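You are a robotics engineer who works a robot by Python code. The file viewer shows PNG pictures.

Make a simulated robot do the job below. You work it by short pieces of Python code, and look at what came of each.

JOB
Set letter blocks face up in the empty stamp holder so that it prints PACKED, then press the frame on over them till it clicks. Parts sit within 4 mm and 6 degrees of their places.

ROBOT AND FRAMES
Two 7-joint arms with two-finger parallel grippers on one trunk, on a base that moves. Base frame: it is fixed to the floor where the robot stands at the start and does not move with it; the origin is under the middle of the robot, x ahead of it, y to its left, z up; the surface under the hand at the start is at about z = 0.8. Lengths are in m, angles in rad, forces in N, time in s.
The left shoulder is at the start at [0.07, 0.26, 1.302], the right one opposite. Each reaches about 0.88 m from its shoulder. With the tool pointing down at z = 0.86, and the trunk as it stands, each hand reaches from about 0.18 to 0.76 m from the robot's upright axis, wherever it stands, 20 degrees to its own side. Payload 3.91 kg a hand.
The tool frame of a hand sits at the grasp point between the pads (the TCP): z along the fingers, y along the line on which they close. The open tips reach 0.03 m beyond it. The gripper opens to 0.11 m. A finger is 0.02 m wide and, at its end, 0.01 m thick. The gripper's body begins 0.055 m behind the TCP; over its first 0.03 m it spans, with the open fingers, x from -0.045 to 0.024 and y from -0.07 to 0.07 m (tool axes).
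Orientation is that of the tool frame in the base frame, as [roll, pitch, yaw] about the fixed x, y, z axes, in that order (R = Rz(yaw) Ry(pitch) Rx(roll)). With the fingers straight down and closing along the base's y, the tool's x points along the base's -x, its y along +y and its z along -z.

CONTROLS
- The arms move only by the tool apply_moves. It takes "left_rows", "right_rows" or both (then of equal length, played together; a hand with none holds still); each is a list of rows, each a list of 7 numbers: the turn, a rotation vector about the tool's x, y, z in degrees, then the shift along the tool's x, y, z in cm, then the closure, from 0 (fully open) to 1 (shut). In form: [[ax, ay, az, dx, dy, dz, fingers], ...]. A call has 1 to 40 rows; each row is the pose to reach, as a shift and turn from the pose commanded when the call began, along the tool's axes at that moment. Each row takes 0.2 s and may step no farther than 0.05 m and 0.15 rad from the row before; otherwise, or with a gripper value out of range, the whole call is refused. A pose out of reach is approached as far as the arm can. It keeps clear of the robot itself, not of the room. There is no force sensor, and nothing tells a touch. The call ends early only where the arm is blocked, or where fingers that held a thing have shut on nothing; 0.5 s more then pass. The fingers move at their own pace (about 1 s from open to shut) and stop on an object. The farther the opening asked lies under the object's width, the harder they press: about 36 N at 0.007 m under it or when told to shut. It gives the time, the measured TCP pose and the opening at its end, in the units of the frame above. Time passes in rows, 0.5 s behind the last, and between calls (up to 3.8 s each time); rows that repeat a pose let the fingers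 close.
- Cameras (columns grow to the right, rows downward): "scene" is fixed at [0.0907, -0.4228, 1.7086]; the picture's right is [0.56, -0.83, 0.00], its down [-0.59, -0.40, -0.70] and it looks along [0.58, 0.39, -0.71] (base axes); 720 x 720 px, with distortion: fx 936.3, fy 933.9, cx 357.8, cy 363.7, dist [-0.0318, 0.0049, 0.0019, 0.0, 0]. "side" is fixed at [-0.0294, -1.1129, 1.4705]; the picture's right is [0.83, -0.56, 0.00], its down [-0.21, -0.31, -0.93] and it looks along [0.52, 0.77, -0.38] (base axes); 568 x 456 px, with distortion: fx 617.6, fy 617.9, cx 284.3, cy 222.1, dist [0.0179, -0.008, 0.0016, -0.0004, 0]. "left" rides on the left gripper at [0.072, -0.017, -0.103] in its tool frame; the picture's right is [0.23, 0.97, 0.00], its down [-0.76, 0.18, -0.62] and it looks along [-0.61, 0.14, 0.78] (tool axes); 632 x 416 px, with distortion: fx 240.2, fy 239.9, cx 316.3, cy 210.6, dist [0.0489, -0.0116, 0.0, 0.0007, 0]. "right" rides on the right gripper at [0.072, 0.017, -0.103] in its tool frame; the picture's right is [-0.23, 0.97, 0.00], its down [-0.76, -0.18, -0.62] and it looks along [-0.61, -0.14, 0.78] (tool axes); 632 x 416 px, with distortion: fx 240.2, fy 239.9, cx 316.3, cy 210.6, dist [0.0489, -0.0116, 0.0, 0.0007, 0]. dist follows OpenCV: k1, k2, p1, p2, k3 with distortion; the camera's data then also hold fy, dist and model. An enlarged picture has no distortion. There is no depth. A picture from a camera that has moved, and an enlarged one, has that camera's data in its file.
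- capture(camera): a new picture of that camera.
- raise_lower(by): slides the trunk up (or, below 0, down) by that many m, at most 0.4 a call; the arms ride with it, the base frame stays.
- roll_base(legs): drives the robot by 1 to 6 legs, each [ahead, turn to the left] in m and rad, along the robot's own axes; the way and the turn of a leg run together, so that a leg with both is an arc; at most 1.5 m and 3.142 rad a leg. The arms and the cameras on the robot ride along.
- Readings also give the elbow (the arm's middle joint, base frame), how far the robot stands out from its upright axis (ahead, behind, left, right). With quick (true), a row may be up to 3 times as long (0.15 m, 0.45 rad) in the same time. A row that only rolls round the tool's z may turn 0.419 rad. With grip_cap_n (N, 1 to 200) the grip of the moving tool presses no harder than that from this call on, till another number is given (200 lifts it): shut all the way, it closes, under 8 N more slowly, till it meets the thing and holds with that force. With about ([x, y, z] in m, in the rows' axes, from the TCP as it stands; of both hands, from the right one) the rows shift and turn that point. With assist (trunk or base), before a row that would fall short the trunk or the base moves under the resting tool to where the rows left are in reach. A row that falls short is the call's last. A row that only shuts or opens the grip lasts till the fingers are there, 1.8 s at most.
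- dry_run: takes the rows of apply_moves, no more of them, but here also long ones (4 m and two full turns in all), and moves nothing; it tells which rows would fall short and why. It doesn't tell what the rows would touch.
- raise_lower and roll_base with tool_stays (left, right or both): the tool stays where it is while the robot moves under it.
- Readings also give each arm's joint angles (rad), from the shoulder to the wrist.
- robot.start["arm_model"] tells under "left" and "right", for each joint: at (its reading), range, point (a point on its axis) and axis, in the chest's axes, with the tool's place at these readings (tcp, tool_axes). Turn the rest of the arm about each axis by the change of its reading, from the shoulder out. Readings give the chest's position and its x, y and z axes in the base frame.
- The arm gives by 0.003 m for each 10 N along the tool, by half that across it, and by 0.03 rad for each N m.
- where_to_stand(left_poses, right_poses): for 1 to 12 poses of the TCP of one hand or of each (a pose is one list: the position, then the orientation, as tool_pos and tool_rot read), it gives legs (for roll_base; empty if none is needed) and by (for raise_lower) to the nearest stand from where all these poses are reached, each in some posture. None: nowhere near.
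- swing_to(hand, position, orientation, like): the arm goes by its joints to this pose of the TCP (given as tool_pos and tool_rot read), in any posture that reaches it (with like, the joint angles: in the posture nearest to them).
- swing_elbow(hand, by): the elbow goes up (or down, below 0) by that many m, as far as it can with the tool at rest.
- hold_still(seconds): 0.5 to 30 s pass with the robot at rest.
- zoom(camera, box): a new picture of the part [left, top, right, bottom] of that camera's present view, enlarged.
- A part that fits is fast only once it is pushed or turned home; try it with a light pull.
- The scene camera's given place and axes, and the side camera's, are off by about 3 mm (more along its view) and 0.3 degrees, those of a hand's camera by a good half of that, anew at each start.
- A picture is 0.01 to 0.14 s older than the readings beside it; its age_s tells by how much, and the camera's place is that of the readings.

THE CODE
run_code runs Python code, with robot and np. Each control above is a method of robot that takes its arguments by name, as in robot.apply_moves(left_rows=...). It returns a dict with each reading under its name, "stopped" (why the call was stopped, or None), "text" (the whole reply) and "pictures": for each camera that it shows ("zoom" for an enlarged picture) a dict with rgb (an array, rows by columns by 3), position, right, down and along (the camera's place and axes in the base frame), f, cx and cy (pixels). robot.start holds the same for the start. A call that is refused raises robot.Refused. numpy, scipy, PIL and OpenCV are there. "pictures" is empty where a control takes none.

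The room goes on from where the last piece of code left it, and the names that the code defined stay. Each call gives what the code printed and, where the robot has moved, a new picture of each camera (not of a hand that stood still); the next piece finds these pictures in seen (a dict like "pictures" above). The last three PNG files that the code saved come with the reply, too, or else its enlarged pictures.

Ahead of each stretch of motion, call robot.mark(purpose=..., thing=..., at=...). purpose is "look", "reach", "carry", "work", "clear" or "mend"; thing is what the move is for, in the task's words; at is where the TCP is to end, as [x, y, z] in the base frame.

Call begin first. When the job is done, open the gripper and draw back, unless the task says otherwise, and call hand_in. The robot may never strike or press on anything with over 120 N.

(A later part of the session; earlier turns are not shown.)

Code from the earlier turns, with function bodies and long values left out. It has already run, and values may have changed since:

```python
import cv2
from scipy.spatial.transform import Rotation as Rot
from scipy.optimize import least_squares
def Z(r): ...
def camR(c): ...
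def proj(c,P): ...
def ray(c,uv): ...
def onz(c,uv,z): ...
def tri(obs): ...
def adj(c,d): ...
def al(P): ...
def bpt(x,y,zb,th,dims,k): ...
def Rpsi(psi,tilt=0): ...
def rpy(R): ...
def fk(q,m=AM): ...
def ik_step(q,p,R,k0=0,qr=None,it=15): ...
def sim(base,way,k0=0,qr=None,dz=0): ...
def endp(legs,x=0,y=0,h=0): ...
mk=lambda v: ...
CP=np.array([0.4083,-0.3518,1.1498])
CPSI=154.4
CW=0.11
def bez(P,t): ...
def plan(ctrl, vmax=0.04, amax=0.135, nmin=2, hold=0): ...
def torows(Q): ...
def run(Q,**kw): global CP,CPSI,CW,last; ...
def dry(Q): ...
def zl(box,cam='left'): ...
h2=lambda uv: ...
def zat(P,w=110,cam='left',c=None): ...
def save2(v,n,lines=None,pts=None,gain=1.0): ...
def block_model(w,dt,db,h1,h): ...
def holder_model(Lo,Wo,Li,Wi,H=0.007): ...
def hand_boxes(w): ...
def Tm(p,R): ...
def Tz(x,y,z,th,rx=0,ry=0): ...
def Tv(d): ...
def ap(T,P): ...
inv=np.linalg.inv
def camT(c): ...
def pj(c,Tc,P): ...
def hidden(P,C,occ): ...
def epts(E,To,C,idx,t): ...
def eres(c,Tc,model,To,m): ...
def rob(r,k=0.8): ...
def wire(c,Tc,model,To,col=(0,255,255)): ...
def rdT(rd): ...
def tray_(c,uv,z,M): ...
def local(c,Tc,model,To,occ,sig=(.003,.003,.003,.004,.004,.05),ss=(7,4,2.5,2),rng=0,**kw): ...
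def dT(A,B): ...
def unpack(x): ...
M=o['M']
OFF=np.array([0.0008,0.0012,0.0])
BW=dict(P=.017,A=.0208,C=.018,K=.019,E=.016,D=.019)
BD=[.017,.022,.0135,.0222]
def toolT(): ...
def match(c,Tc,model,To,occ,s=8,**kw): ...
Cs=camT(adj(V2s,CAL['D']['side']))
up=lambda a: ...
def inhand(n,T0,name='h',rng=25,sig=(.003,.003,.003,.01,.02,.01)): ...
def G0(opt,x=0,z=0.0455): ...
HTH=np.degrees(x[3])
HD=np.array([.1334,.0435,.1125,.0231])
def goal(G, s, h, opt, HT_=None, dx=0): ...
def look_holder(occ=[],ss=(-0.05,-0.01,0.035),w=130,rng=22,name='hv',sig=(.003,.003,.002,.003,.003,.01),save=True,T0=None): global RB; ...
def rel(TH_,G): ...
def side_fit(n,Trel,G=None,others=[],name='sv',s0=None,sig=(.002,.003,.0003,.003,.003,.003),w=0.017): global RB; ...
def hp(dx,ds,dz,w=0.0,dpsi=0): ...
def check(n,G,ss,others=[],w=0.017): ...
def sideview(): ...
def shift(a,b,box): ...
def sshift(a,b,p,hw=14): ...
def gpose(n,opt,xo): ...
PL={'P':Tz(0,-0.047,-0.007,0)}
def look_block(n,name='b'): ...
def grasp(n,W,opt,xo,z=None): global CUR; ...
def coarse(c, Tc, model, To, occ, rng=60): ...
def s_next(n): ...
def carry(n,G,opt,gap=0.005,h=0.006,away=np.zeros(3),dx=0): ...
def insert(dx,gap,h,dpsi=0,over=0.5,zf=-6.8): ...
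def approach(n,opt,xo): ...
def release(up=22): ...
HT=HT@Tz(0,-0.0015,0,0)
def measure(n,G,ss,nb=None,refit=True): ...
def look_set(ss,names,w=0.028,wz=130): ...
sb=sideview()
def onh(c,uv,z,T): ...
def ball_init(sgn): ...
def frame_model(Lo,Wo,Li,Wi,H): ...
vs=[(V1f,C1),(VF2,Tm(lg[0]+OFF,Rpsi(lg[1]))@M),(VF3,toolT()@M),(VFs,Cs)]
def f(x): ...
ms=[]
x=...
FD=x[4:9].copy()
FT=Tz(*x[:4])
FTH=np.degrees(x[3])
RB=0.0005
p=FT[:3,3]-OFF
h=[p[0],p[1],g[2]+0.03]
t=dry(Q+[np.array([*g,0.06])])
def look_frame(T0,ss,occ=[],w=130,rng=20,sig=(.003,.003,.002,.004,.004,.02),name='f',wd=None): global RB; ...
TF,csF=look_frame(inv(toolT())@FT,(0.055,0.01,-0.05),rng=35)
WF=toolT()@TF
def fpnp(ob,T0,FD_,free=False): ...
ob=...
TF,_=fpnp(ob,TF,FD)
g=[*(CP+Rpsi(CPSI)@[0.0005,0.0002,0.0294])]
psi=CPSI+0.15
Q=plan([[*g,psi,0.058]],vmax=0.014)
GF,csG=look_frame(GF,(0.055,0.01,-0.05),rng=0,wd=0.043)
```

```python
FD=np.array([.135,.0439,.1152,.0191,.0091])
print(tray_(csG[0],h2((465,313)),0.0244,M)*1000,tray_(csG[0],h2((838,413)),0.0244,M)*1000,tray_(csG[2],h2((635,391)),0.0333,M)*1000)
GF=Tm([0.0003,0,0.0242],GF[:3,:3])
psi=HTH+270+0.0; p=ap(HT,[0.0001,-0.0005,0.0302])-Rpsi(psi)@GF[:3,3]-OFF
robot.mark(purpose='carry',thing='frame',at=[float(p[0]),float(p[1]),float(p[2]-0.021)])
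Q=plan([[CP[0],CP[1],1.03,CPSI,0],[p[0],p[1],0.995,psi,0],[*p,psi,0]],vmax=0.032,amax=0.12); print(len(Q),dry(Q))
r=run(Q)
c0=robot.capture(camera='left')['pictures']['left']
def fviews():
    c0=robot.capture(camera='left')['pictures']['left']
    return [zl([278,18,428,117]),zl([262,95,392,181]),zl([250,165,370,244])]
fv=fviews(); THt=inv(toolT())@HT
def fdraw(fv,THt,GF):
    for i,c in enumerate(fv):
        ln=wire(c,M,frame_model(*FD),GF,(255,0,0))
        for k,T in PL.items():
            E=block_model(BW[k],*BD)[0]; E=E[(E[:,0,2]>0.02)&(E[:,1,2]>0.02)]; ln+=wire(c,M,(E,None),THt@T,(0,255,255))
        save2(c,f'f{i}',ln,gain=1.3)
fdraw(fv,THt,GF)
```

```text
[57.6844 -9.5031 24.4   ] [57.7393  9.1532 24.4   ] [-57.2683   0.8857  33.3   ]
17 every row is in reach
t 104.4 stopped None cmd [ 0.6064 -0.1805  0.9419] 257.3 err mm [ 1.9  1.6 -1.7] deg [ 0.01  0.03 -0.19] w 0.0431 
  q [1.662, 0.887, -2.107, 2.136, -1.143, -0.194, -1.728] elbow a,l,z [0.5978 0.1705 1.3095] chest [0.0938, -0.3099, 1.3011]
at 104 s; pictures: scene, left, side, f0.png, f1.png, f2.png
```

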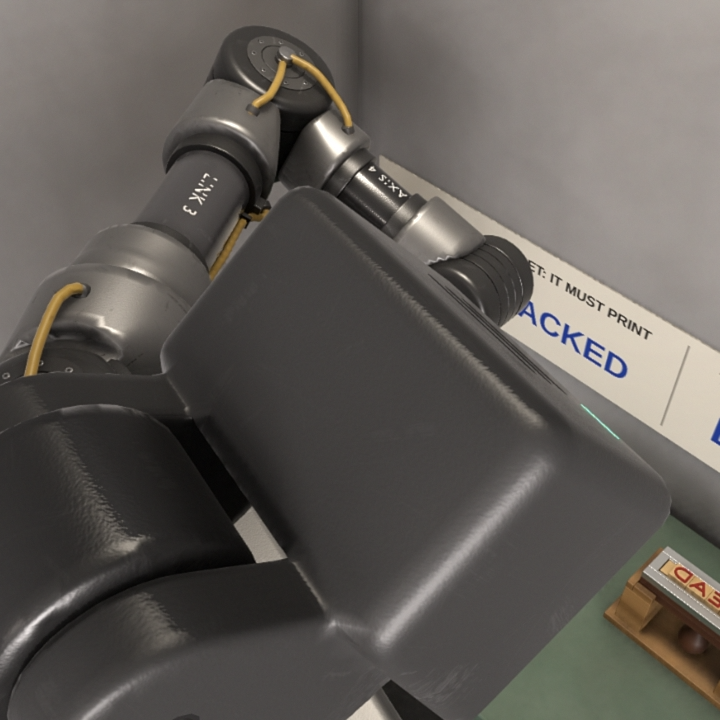

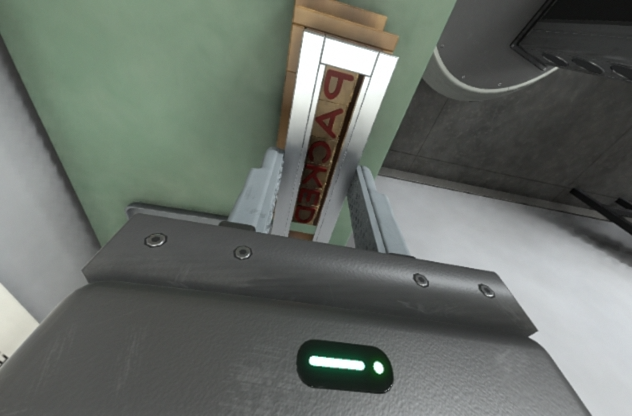

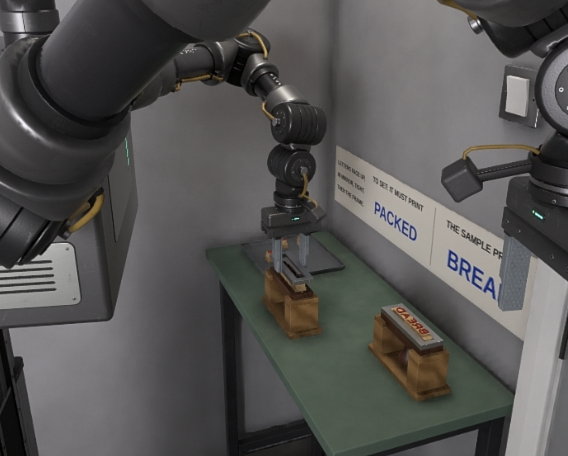

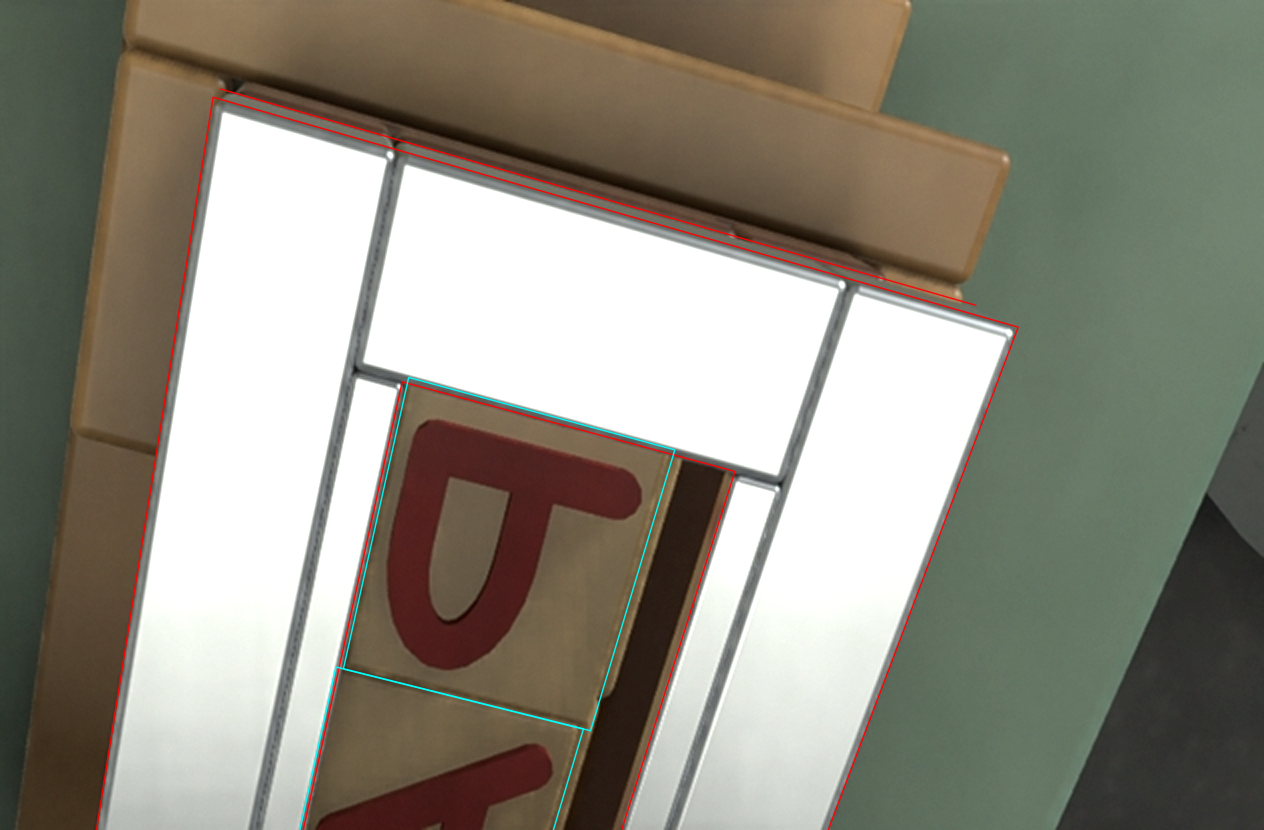

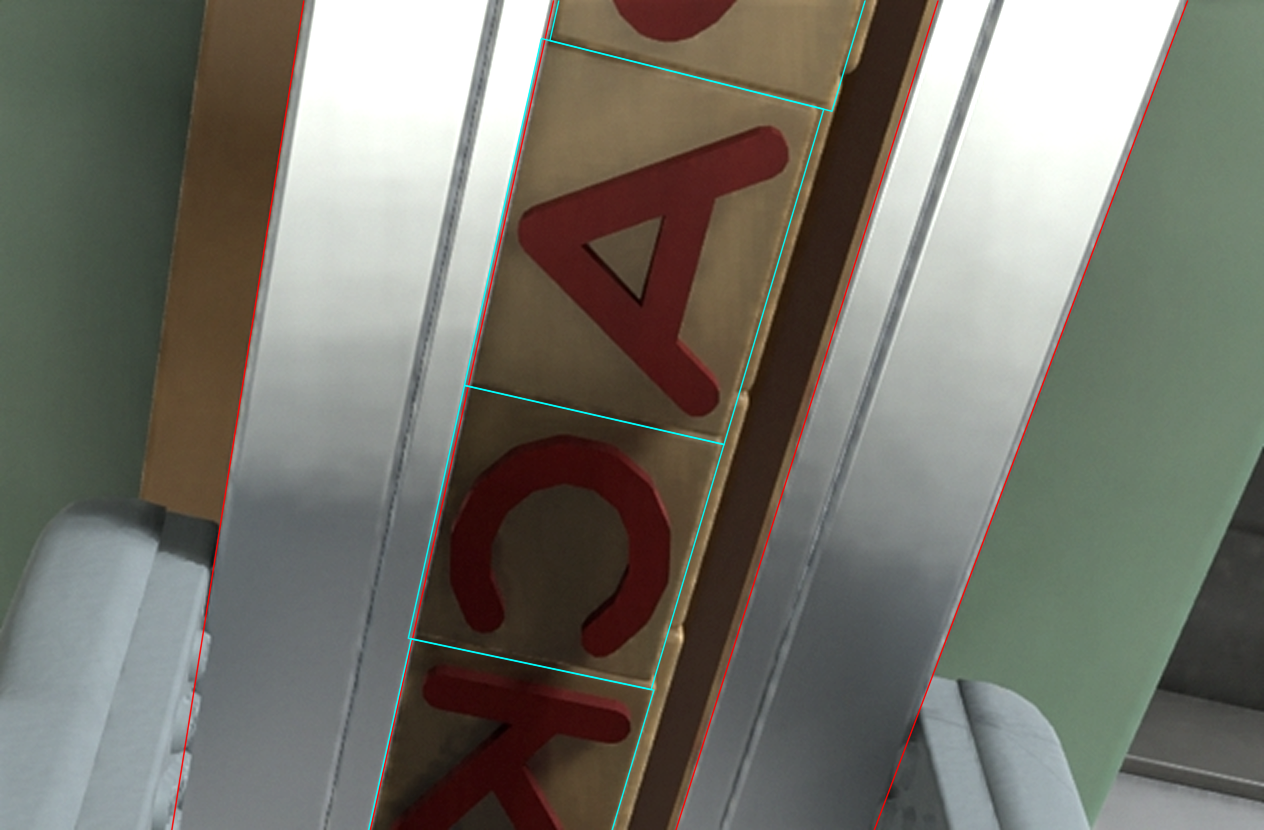

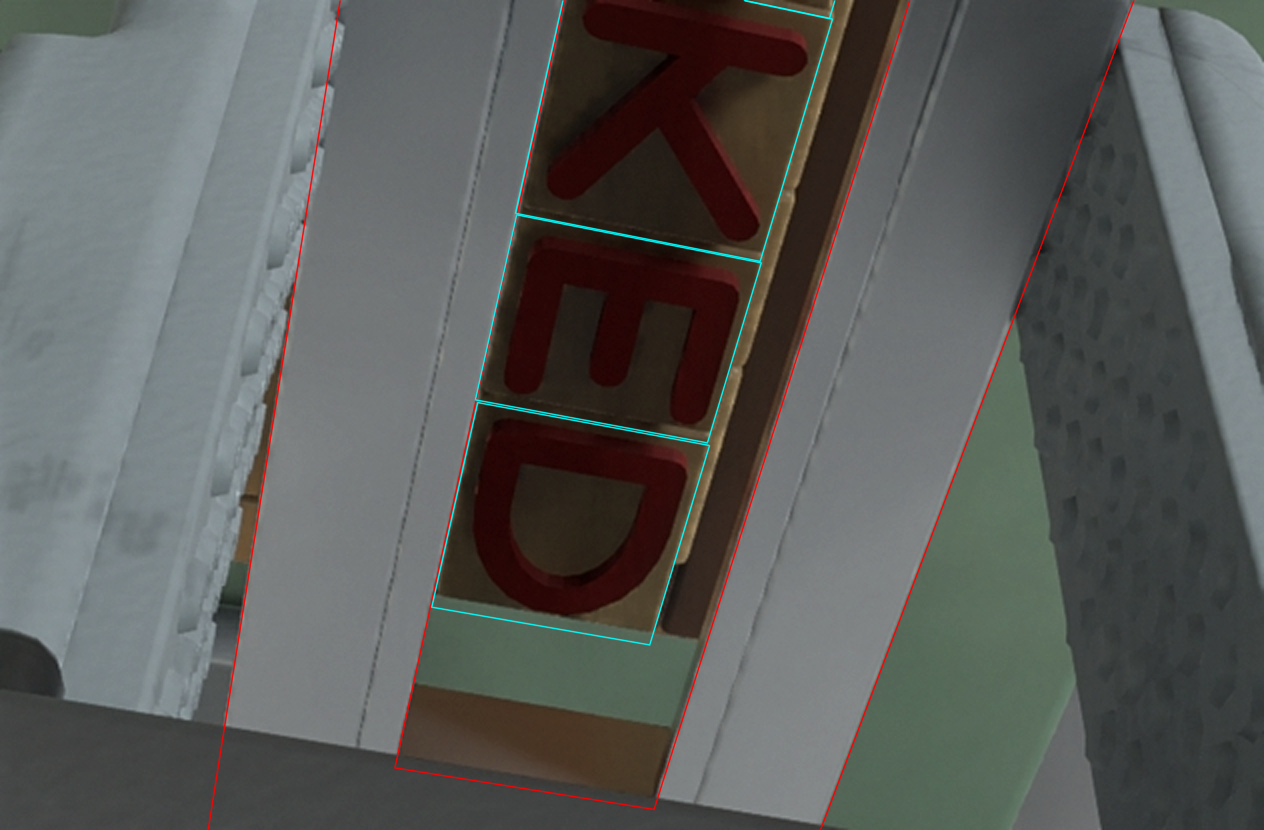

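```python
def row_fit(fv,T0,GF):
    occ=[(GF,frame_model(*FD)[1][1::2],0.0003),(GF,frame_model(*FD[:4],0.0025)[1],0.0003)]; x=np.zeros(6); sg=np.array([.001,.001,.0007,.002,.002,.005])
    for c in fv: c['nored']=True
    for s_ in (4,2.5,2):
        ms=[]
        for c in fv:
            for k,T in PL.items():
                mo=block_model(BW[k],*BD); Tq=T0@Tv(x)
                try: m=match(c,M,mo,Tq@T,occ+[(Tq,holder_model(*HD)[1],.0001)]+[(Tq@T2,block_model(BW[k2],*BD)[1],-0.00005) for k2,T2 in PL.items() if k2!=k],s_,step=4)
                except Exception as e: continue
                if len(m['t']): ms.append((c,mo,T,m))
        x=least_squares(lambda x:np.concatenate([rob(eres(c,M,mo,T0@Tv(x)@T,m))*m['w']*.4 for c,mo,T,m in ms]+[x/sg]),x,x_scale=sg).x
    print('row vs expected',np.round(x[:3]*1000,2),np.round(np.degrees(x[3:]),2)); return T0@Tv(x)
THt=row_fit(fv,inv(toolT())@HT,GF); d=rel(THt,GF)
def side_frame(Trel,name='sv'):
    global RB
    c=sideview(); c['nored']=True; hm=holder_model(*HD); fm=frame_model(*FD)
    oh=[(HS@Trel@inv(GF),hand_boxes(0.044),0.001)]+[(HS@T,block_model(BW[k],*BD)[1],0.0003) for k,T in PL.items()]; RB=0.0003
    Tb,mb=local(c,Cs,fm,HS@Trel,oh,sig=(.002,.0003,.003,.01,.004,.003),ss=(4,2.5,2,1.5),step=3); RB=0.0005
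    print('side:',end=' '); d=rel(HS,Tb); save2(c,name,wire(c,Cs,hm,HS)+wire(c,Cs,fm,Tb,(255,0,0)),gain=1.3); save2(c,name+'0',gain=1.4); return d,c
RB=0.0007
HS,_=local(dict(sb),Cs,holder_model(*HD),HT,[(HT,[((0,0,.01),(.0125,.058,.01)),((0,.032,.06),(.03,.013,.055))],0)],sig=(.002,.001,.0005,.001,.001,.003),rng=6); RB=0.0005; print(dT(HT,HS)*1000)
ds,c=side_frame(inv(THt)@GF)
```

```text
row vs expected [-0.13  0.14 -0.85] [-0.03  0.06  0.16]
block in holder: across 0.19 along -0.66 foot height 31.05 mm; tilt [ -0.31   0.08 179.95]
[-0.0695 -0.035  -1.0571 -0.0505 -0.062  -0.1426]
side: block in holder: across -0.25 along -0.57 foot height 30.80 mm; tilt [  0.5   -0.01 179.88]
at 104 s; pictures: sv.png, sv0.png
```

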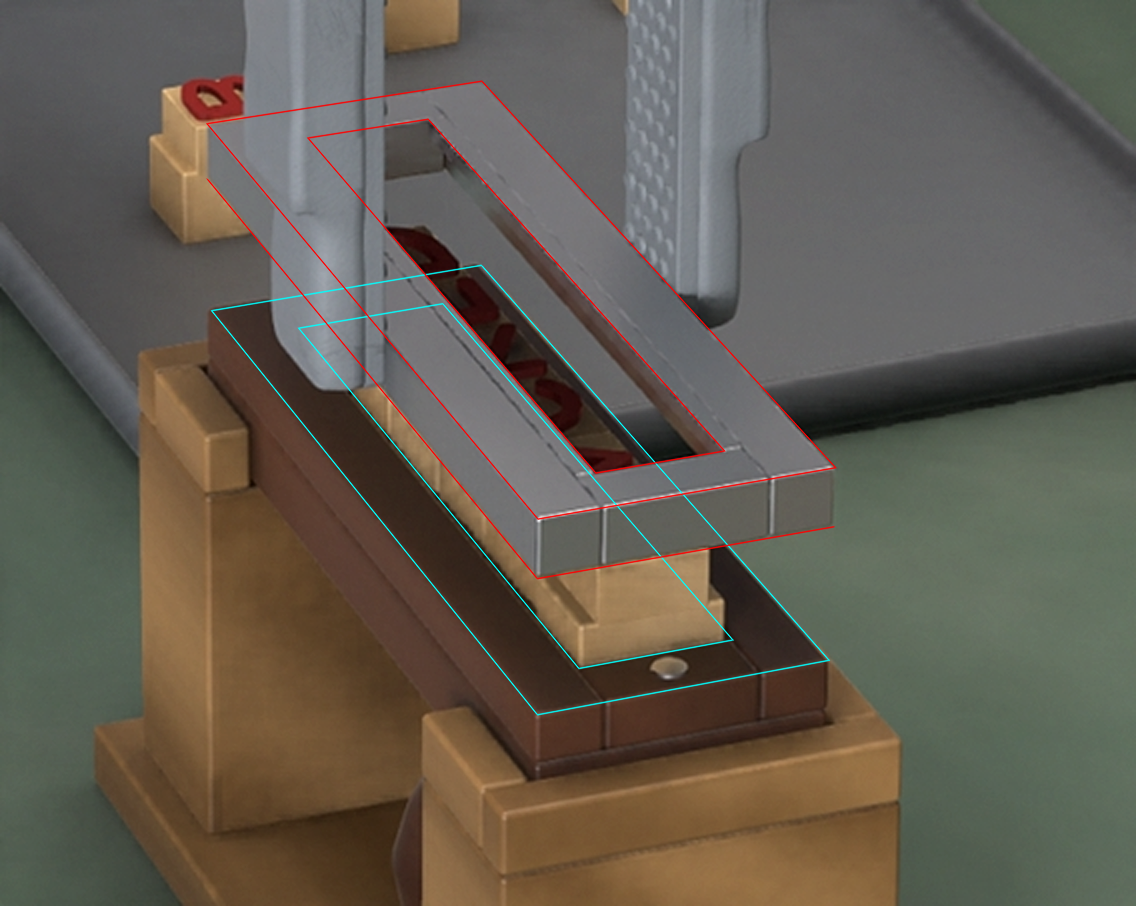

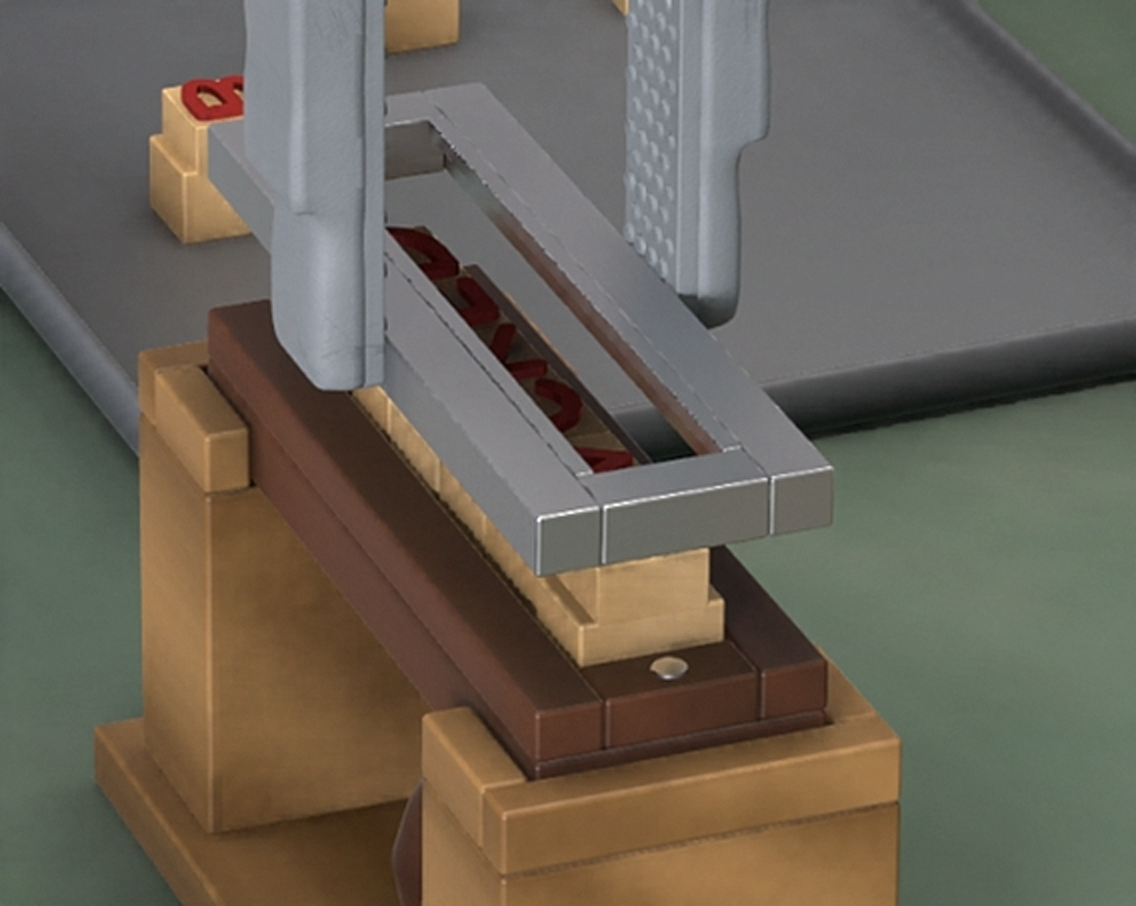

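```python
r=run([hp(0.1,0.15,-z) for z in (2,5,8,11,13.5,16,18,19.7,20.7)])
fv=fviews(); THt=row_fit(fv,inv(toolT())@HS,GF); d=rel(THt,GF); fdraw(fv[:1],THt,GF)
ds,cS1=side_frame(inv(THt)@GF)
```

```text
t 106.5 stopped None cmd [ 0.6066 -0.1804  0.9212] 257.3 err mm [ 0.5  0.5 -0.7] deg [ 0.14  0.12 -0.19] w 0.0431 
  q [1.609, 0.876, -2.112, 2.098, -1.112, -0.225, -1.756] elbow a,l,z [0.6058 0.1666 1.2943] chest [0.0935, -0.3095, 1.3011]
row vs expected [-0.31  0.39 -0.74] [-0.06  0.    0.11]
block in holder: across 0.58 along -0.72 foot height 11.30 mm; tilt [   0.21   -0.02 -179.99]
side: block in holder: across 0.12 along -0.66 foot height 11.19 mm; tilt [  0.43  -0.09 179.92]
at 106 s; pictures: scene, left, side, f0.png, sv.png, sv0.png
```

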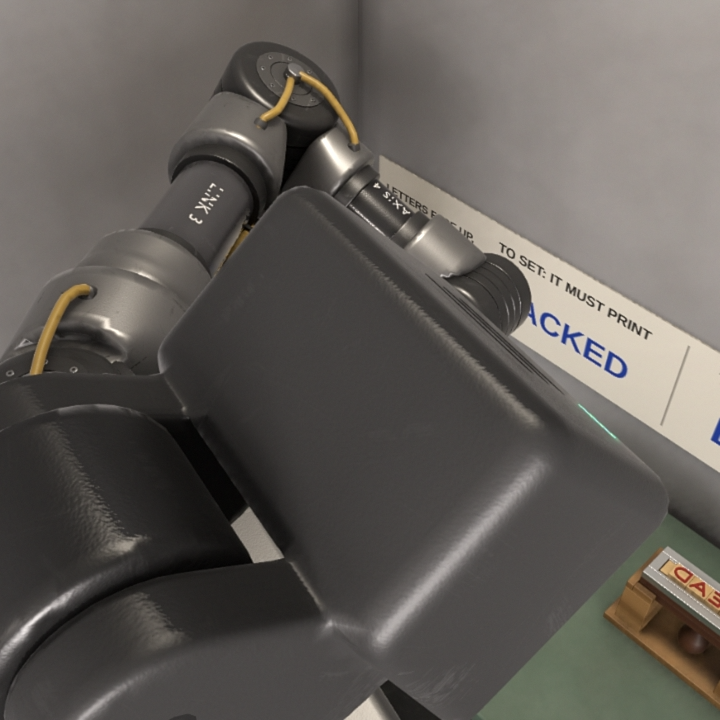

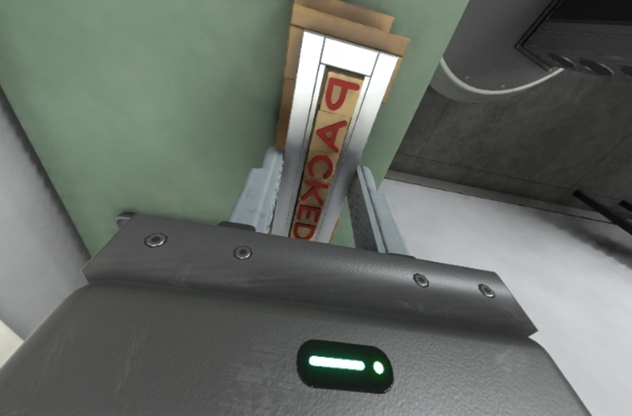

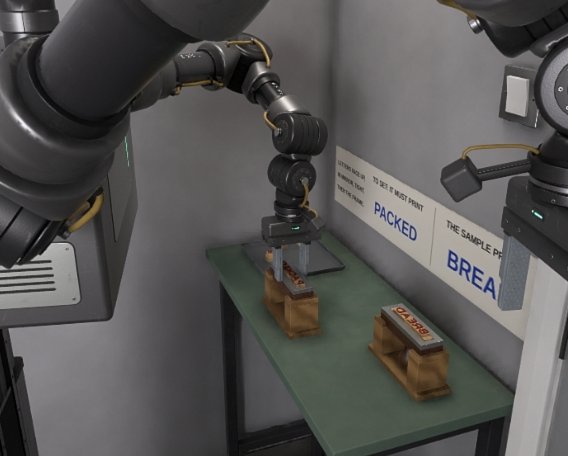

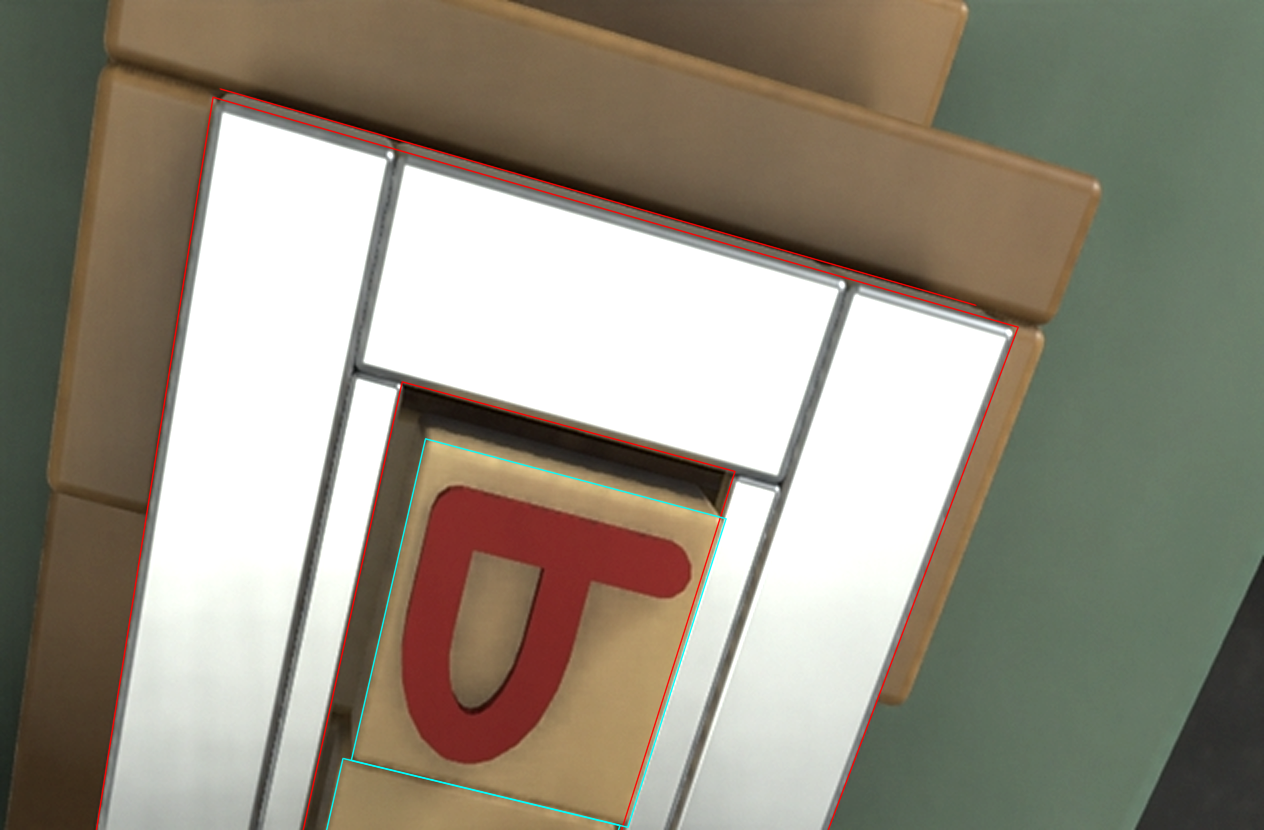

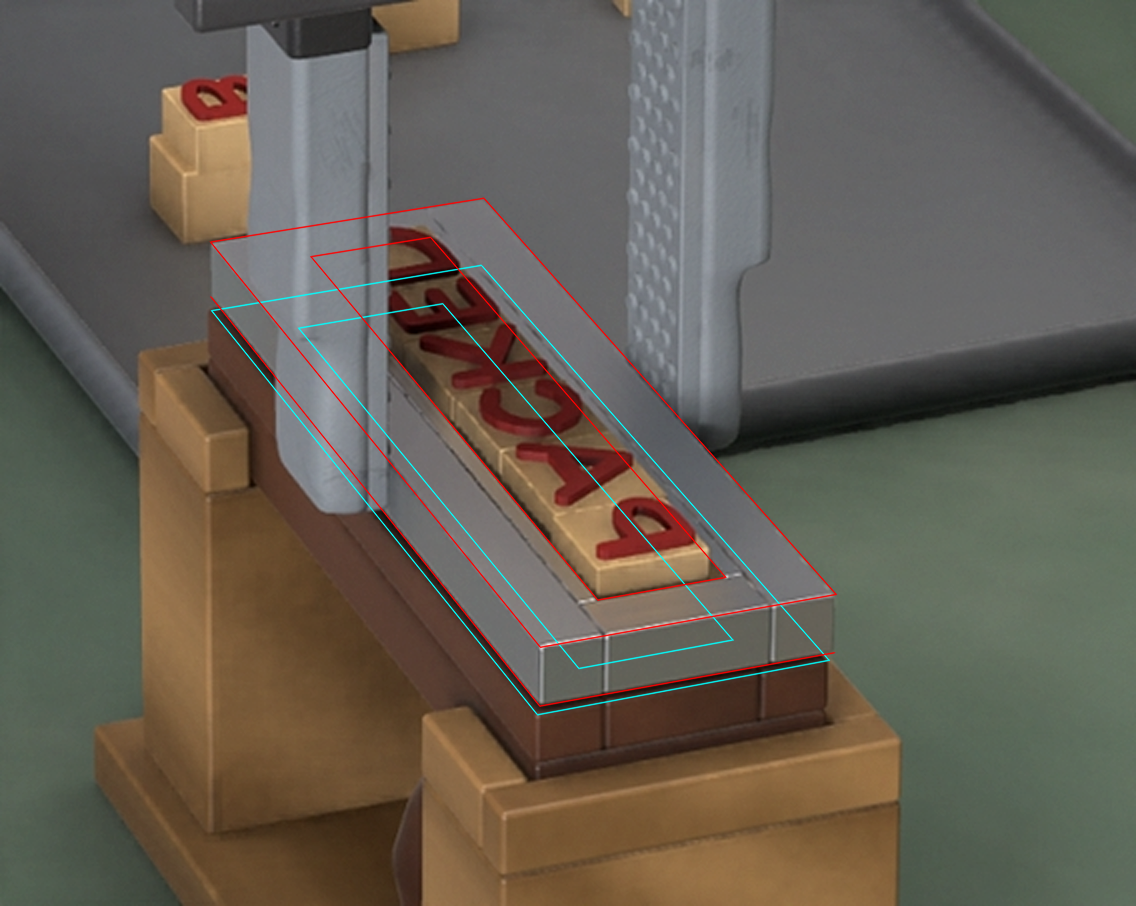

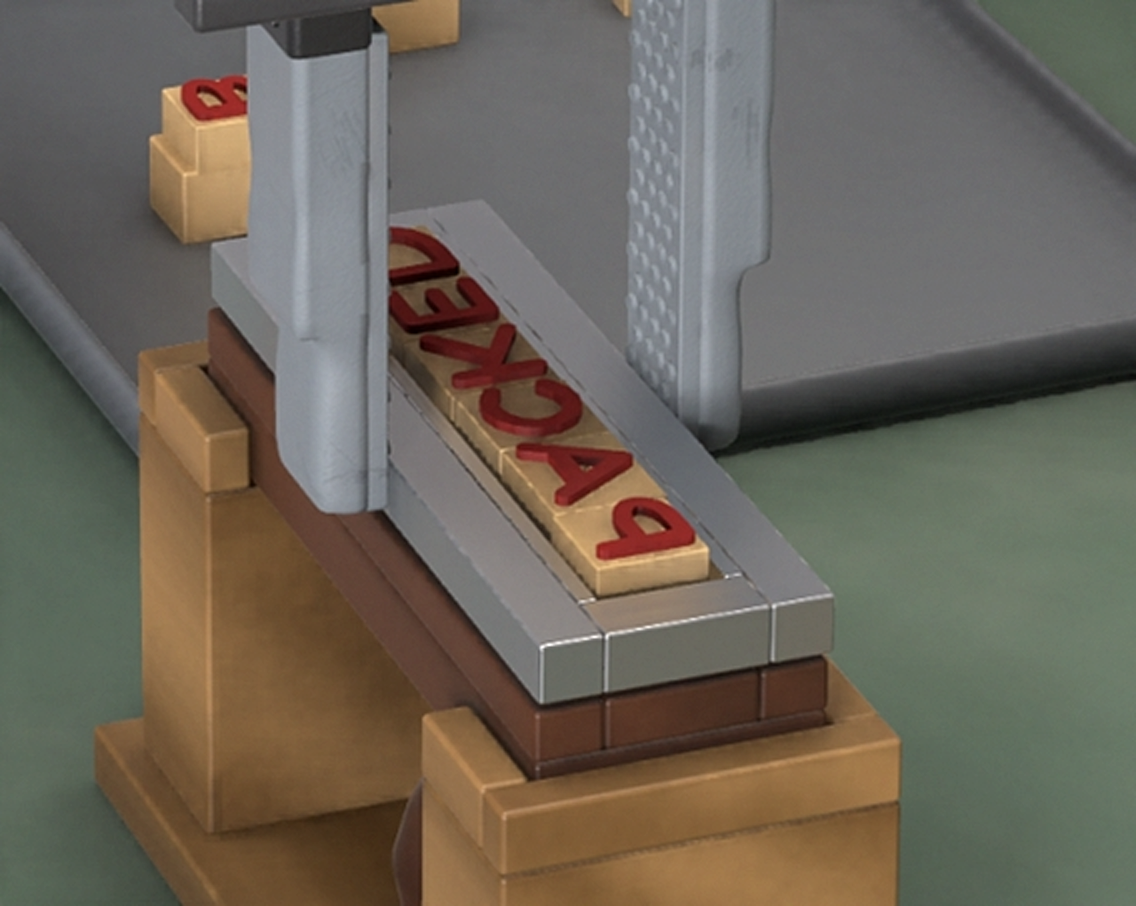

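```python
robot.mark(purpose='work',thing='frame',at=[float(v) for v in hp(-0.2,0.5,-2)[:3]])
ZREST=CP[2]
r=run([hp(-0.2,0.5,-z) for z in (1,2.5,4.5,6.5,8,9)])
fv=fviews(); THt=row_fit(fv,inv(Tm([0,0,0.007],np.eye(3))@toolT())@HS,GF); d=rel(THt,GF); fdraw(fv[:1],THt,GF)
ds,cS2=side_frame(Tz(0,-0.0003,0.0095,np.pi))
```

```text
t 107.9 stopped None cmd [ 0.6065 -0.1798  0.9122] 257.3 err mm [1.5 0.1 7.3] deg [ 0.01 -0.21 -0.19] w 0.0431 
  q [1.602, 0.88, -2.11, 2.091, -1.107, -0.232, -1.768] elbow a,l,z [0.6023 0.1651 1.2917] chest [0.0926, -0.3107, 1.301]
row vs expected [ 0.16 -0.12  0.21] [-0.01  0.03  0.04]
block in holder: across -0.09 along 0.30 foot height 8.34 mm; tilt [   0.25   -0.1  -179.91]
side: block in holder: across -0.46 along -0.24 foot height 9.80 mm; tilt [  0.2    0.18 179.91]
at 108 s; pictures: scene, side, f0.png, sv.png, sv0.png
```

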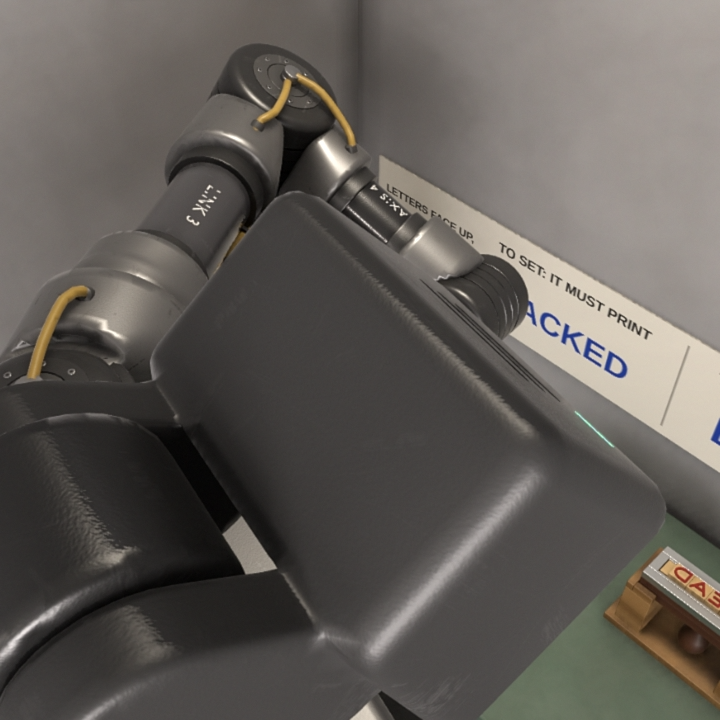

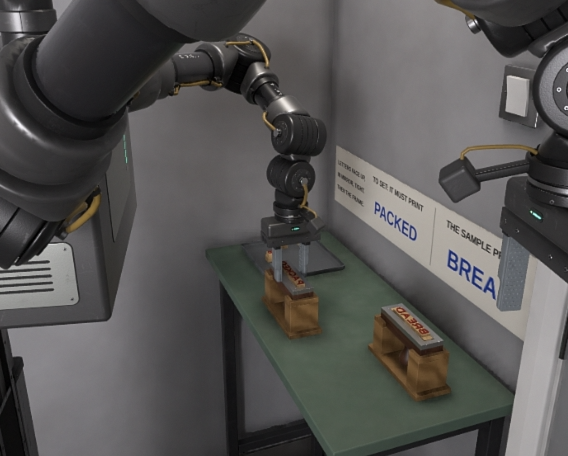

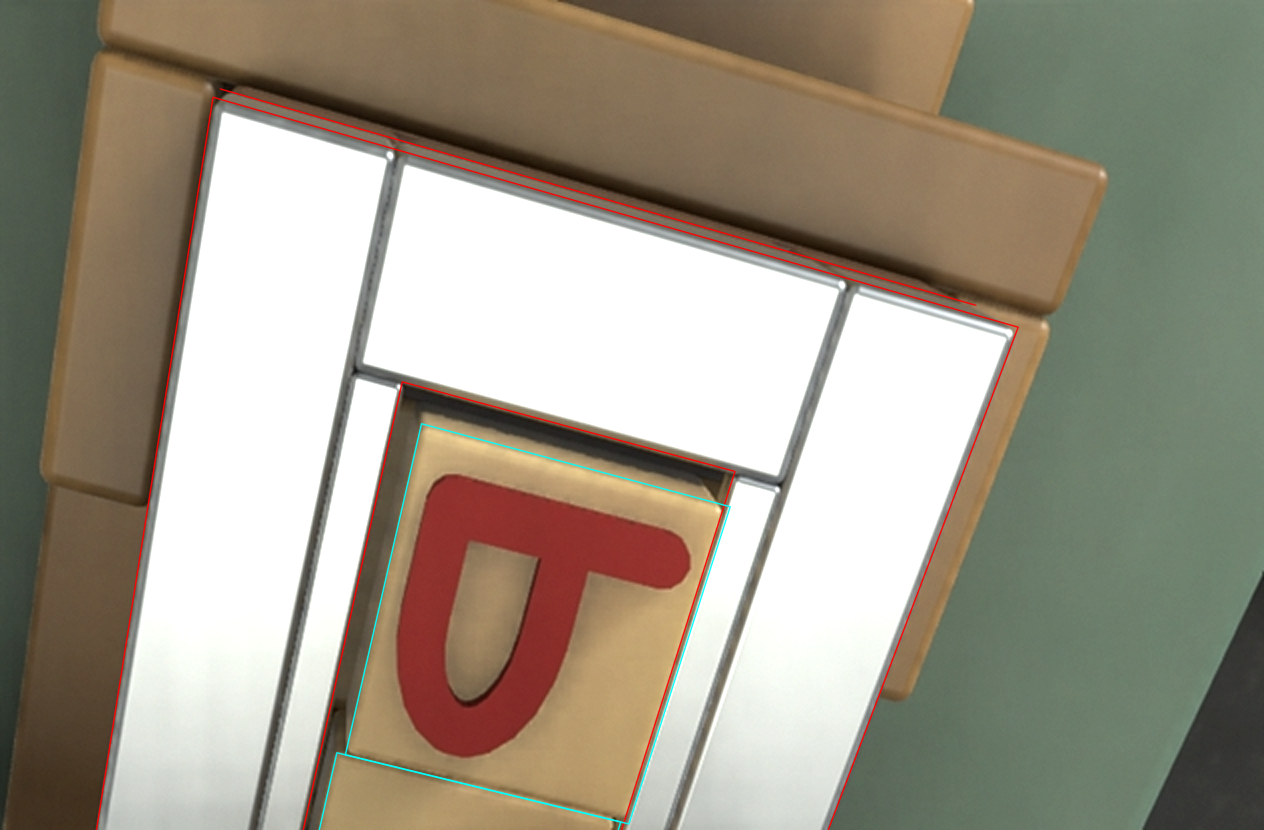

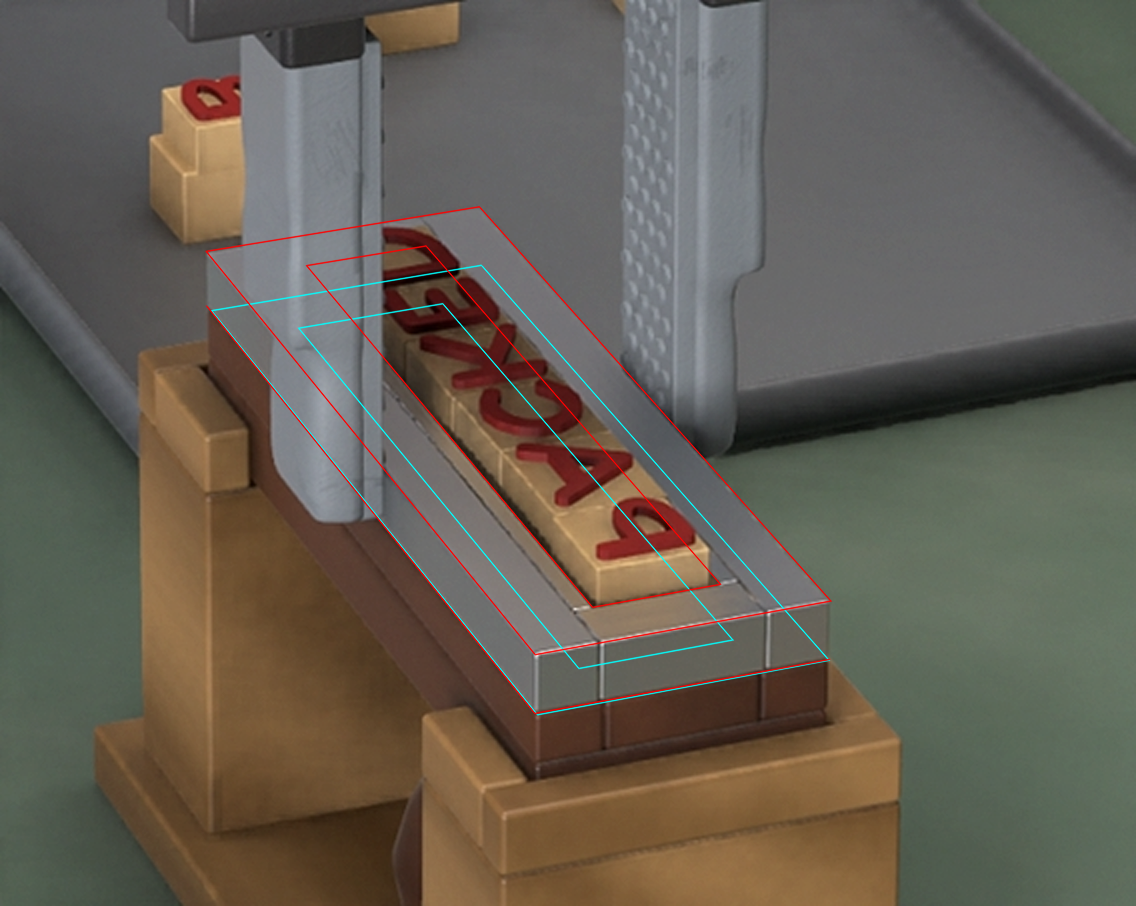

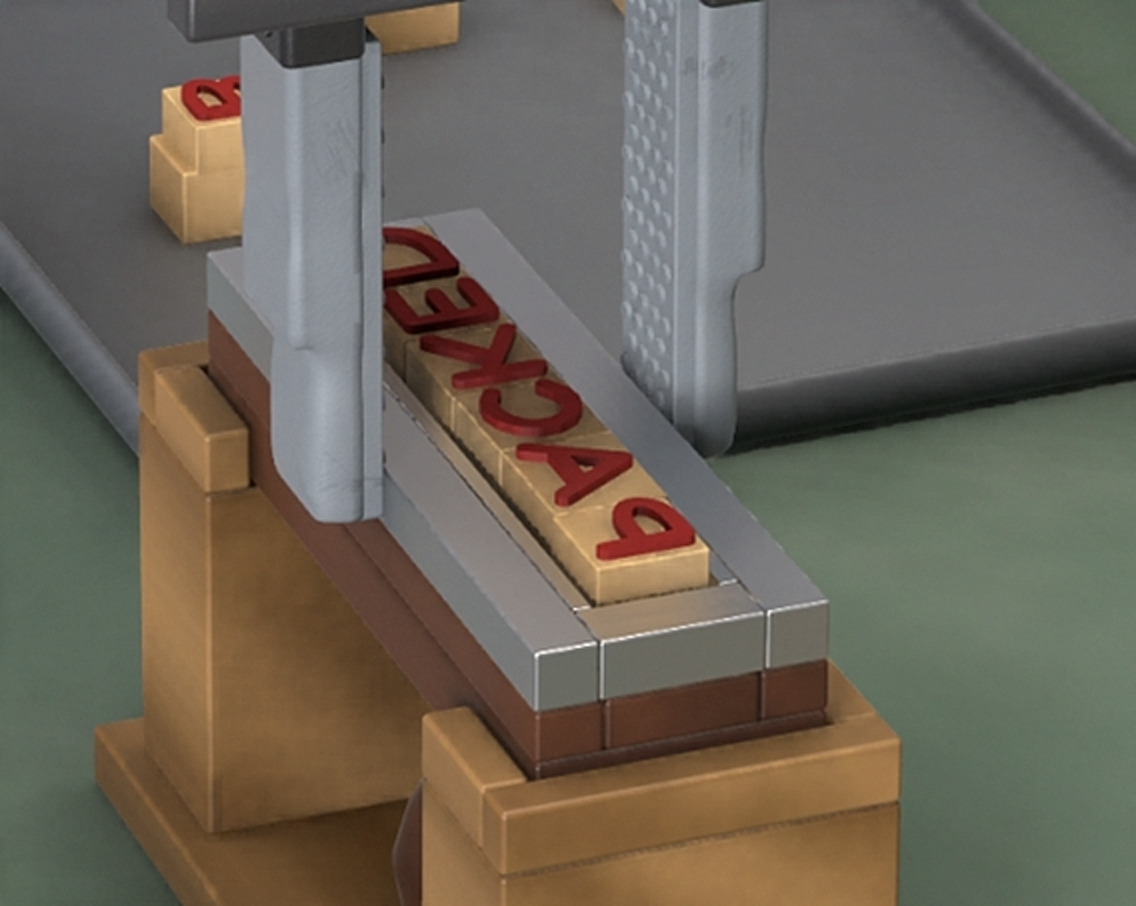

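```python
robot.mark(purpose='work',thing='frame',at=[float(v) for v in hp(0,0,10.3)[:3]])
r=run([hp(0,0,z) for z in (2.5,5.5,8,9.5,10.3)])
cS3=sideview(); save2(cS3,'pull',gain=1.4)
def shiftL(a,b,box,m=14):
    x0,y0,x1,y1=box; up=lambda a:cv2.resize(a,None,fx=6,fy=6,interpolation=cv2.INTER_CUBIC)
    R_=cv2.matchTemplate(up(b['rgb'][y0-m:y1+m,x0-m:x1+m]),up(a['rgb'][y0:y1,x0:x1]),cv2.TM_CCOEFF_NORMED); _,mv,_,l_=cv2.minMaxLoc(R_); return np.round(np.array(l_)/6-m,2),round(mv,2)
print('frame',shiftL(cS2,cS3,[260,315,310,340]),'letter P',shiftL(cS2,cS3,[295,245,350,285]),'stand',shiftL(cS2,cS3,[235,395,275,440]))
save2(fviews()[0],'f0')
```

```text
t 109.1 stopped None cmd [ 0.6065 -0.1798  0.9225] 257.3 err mm [-0.1  0.1 -1.4] deg [ 0.26 -0.15 -0.07] w 0.0431 
  q [1.609, 0.878, -2.108, 2.103, -1.119, -0.229, -1.751] elbow a,l,z [0.6018 0.1649 1.2959] chest [0.0976, -0.3113, 1.2999]
frame (array([-1.67, -5.83]), 0.95) letter P (array([-1.33, -5.67]), 0.99) stand (array([0., 0.]), 0.99)
at 109 s; pictures: scene, side, pull.png, f0.png
```

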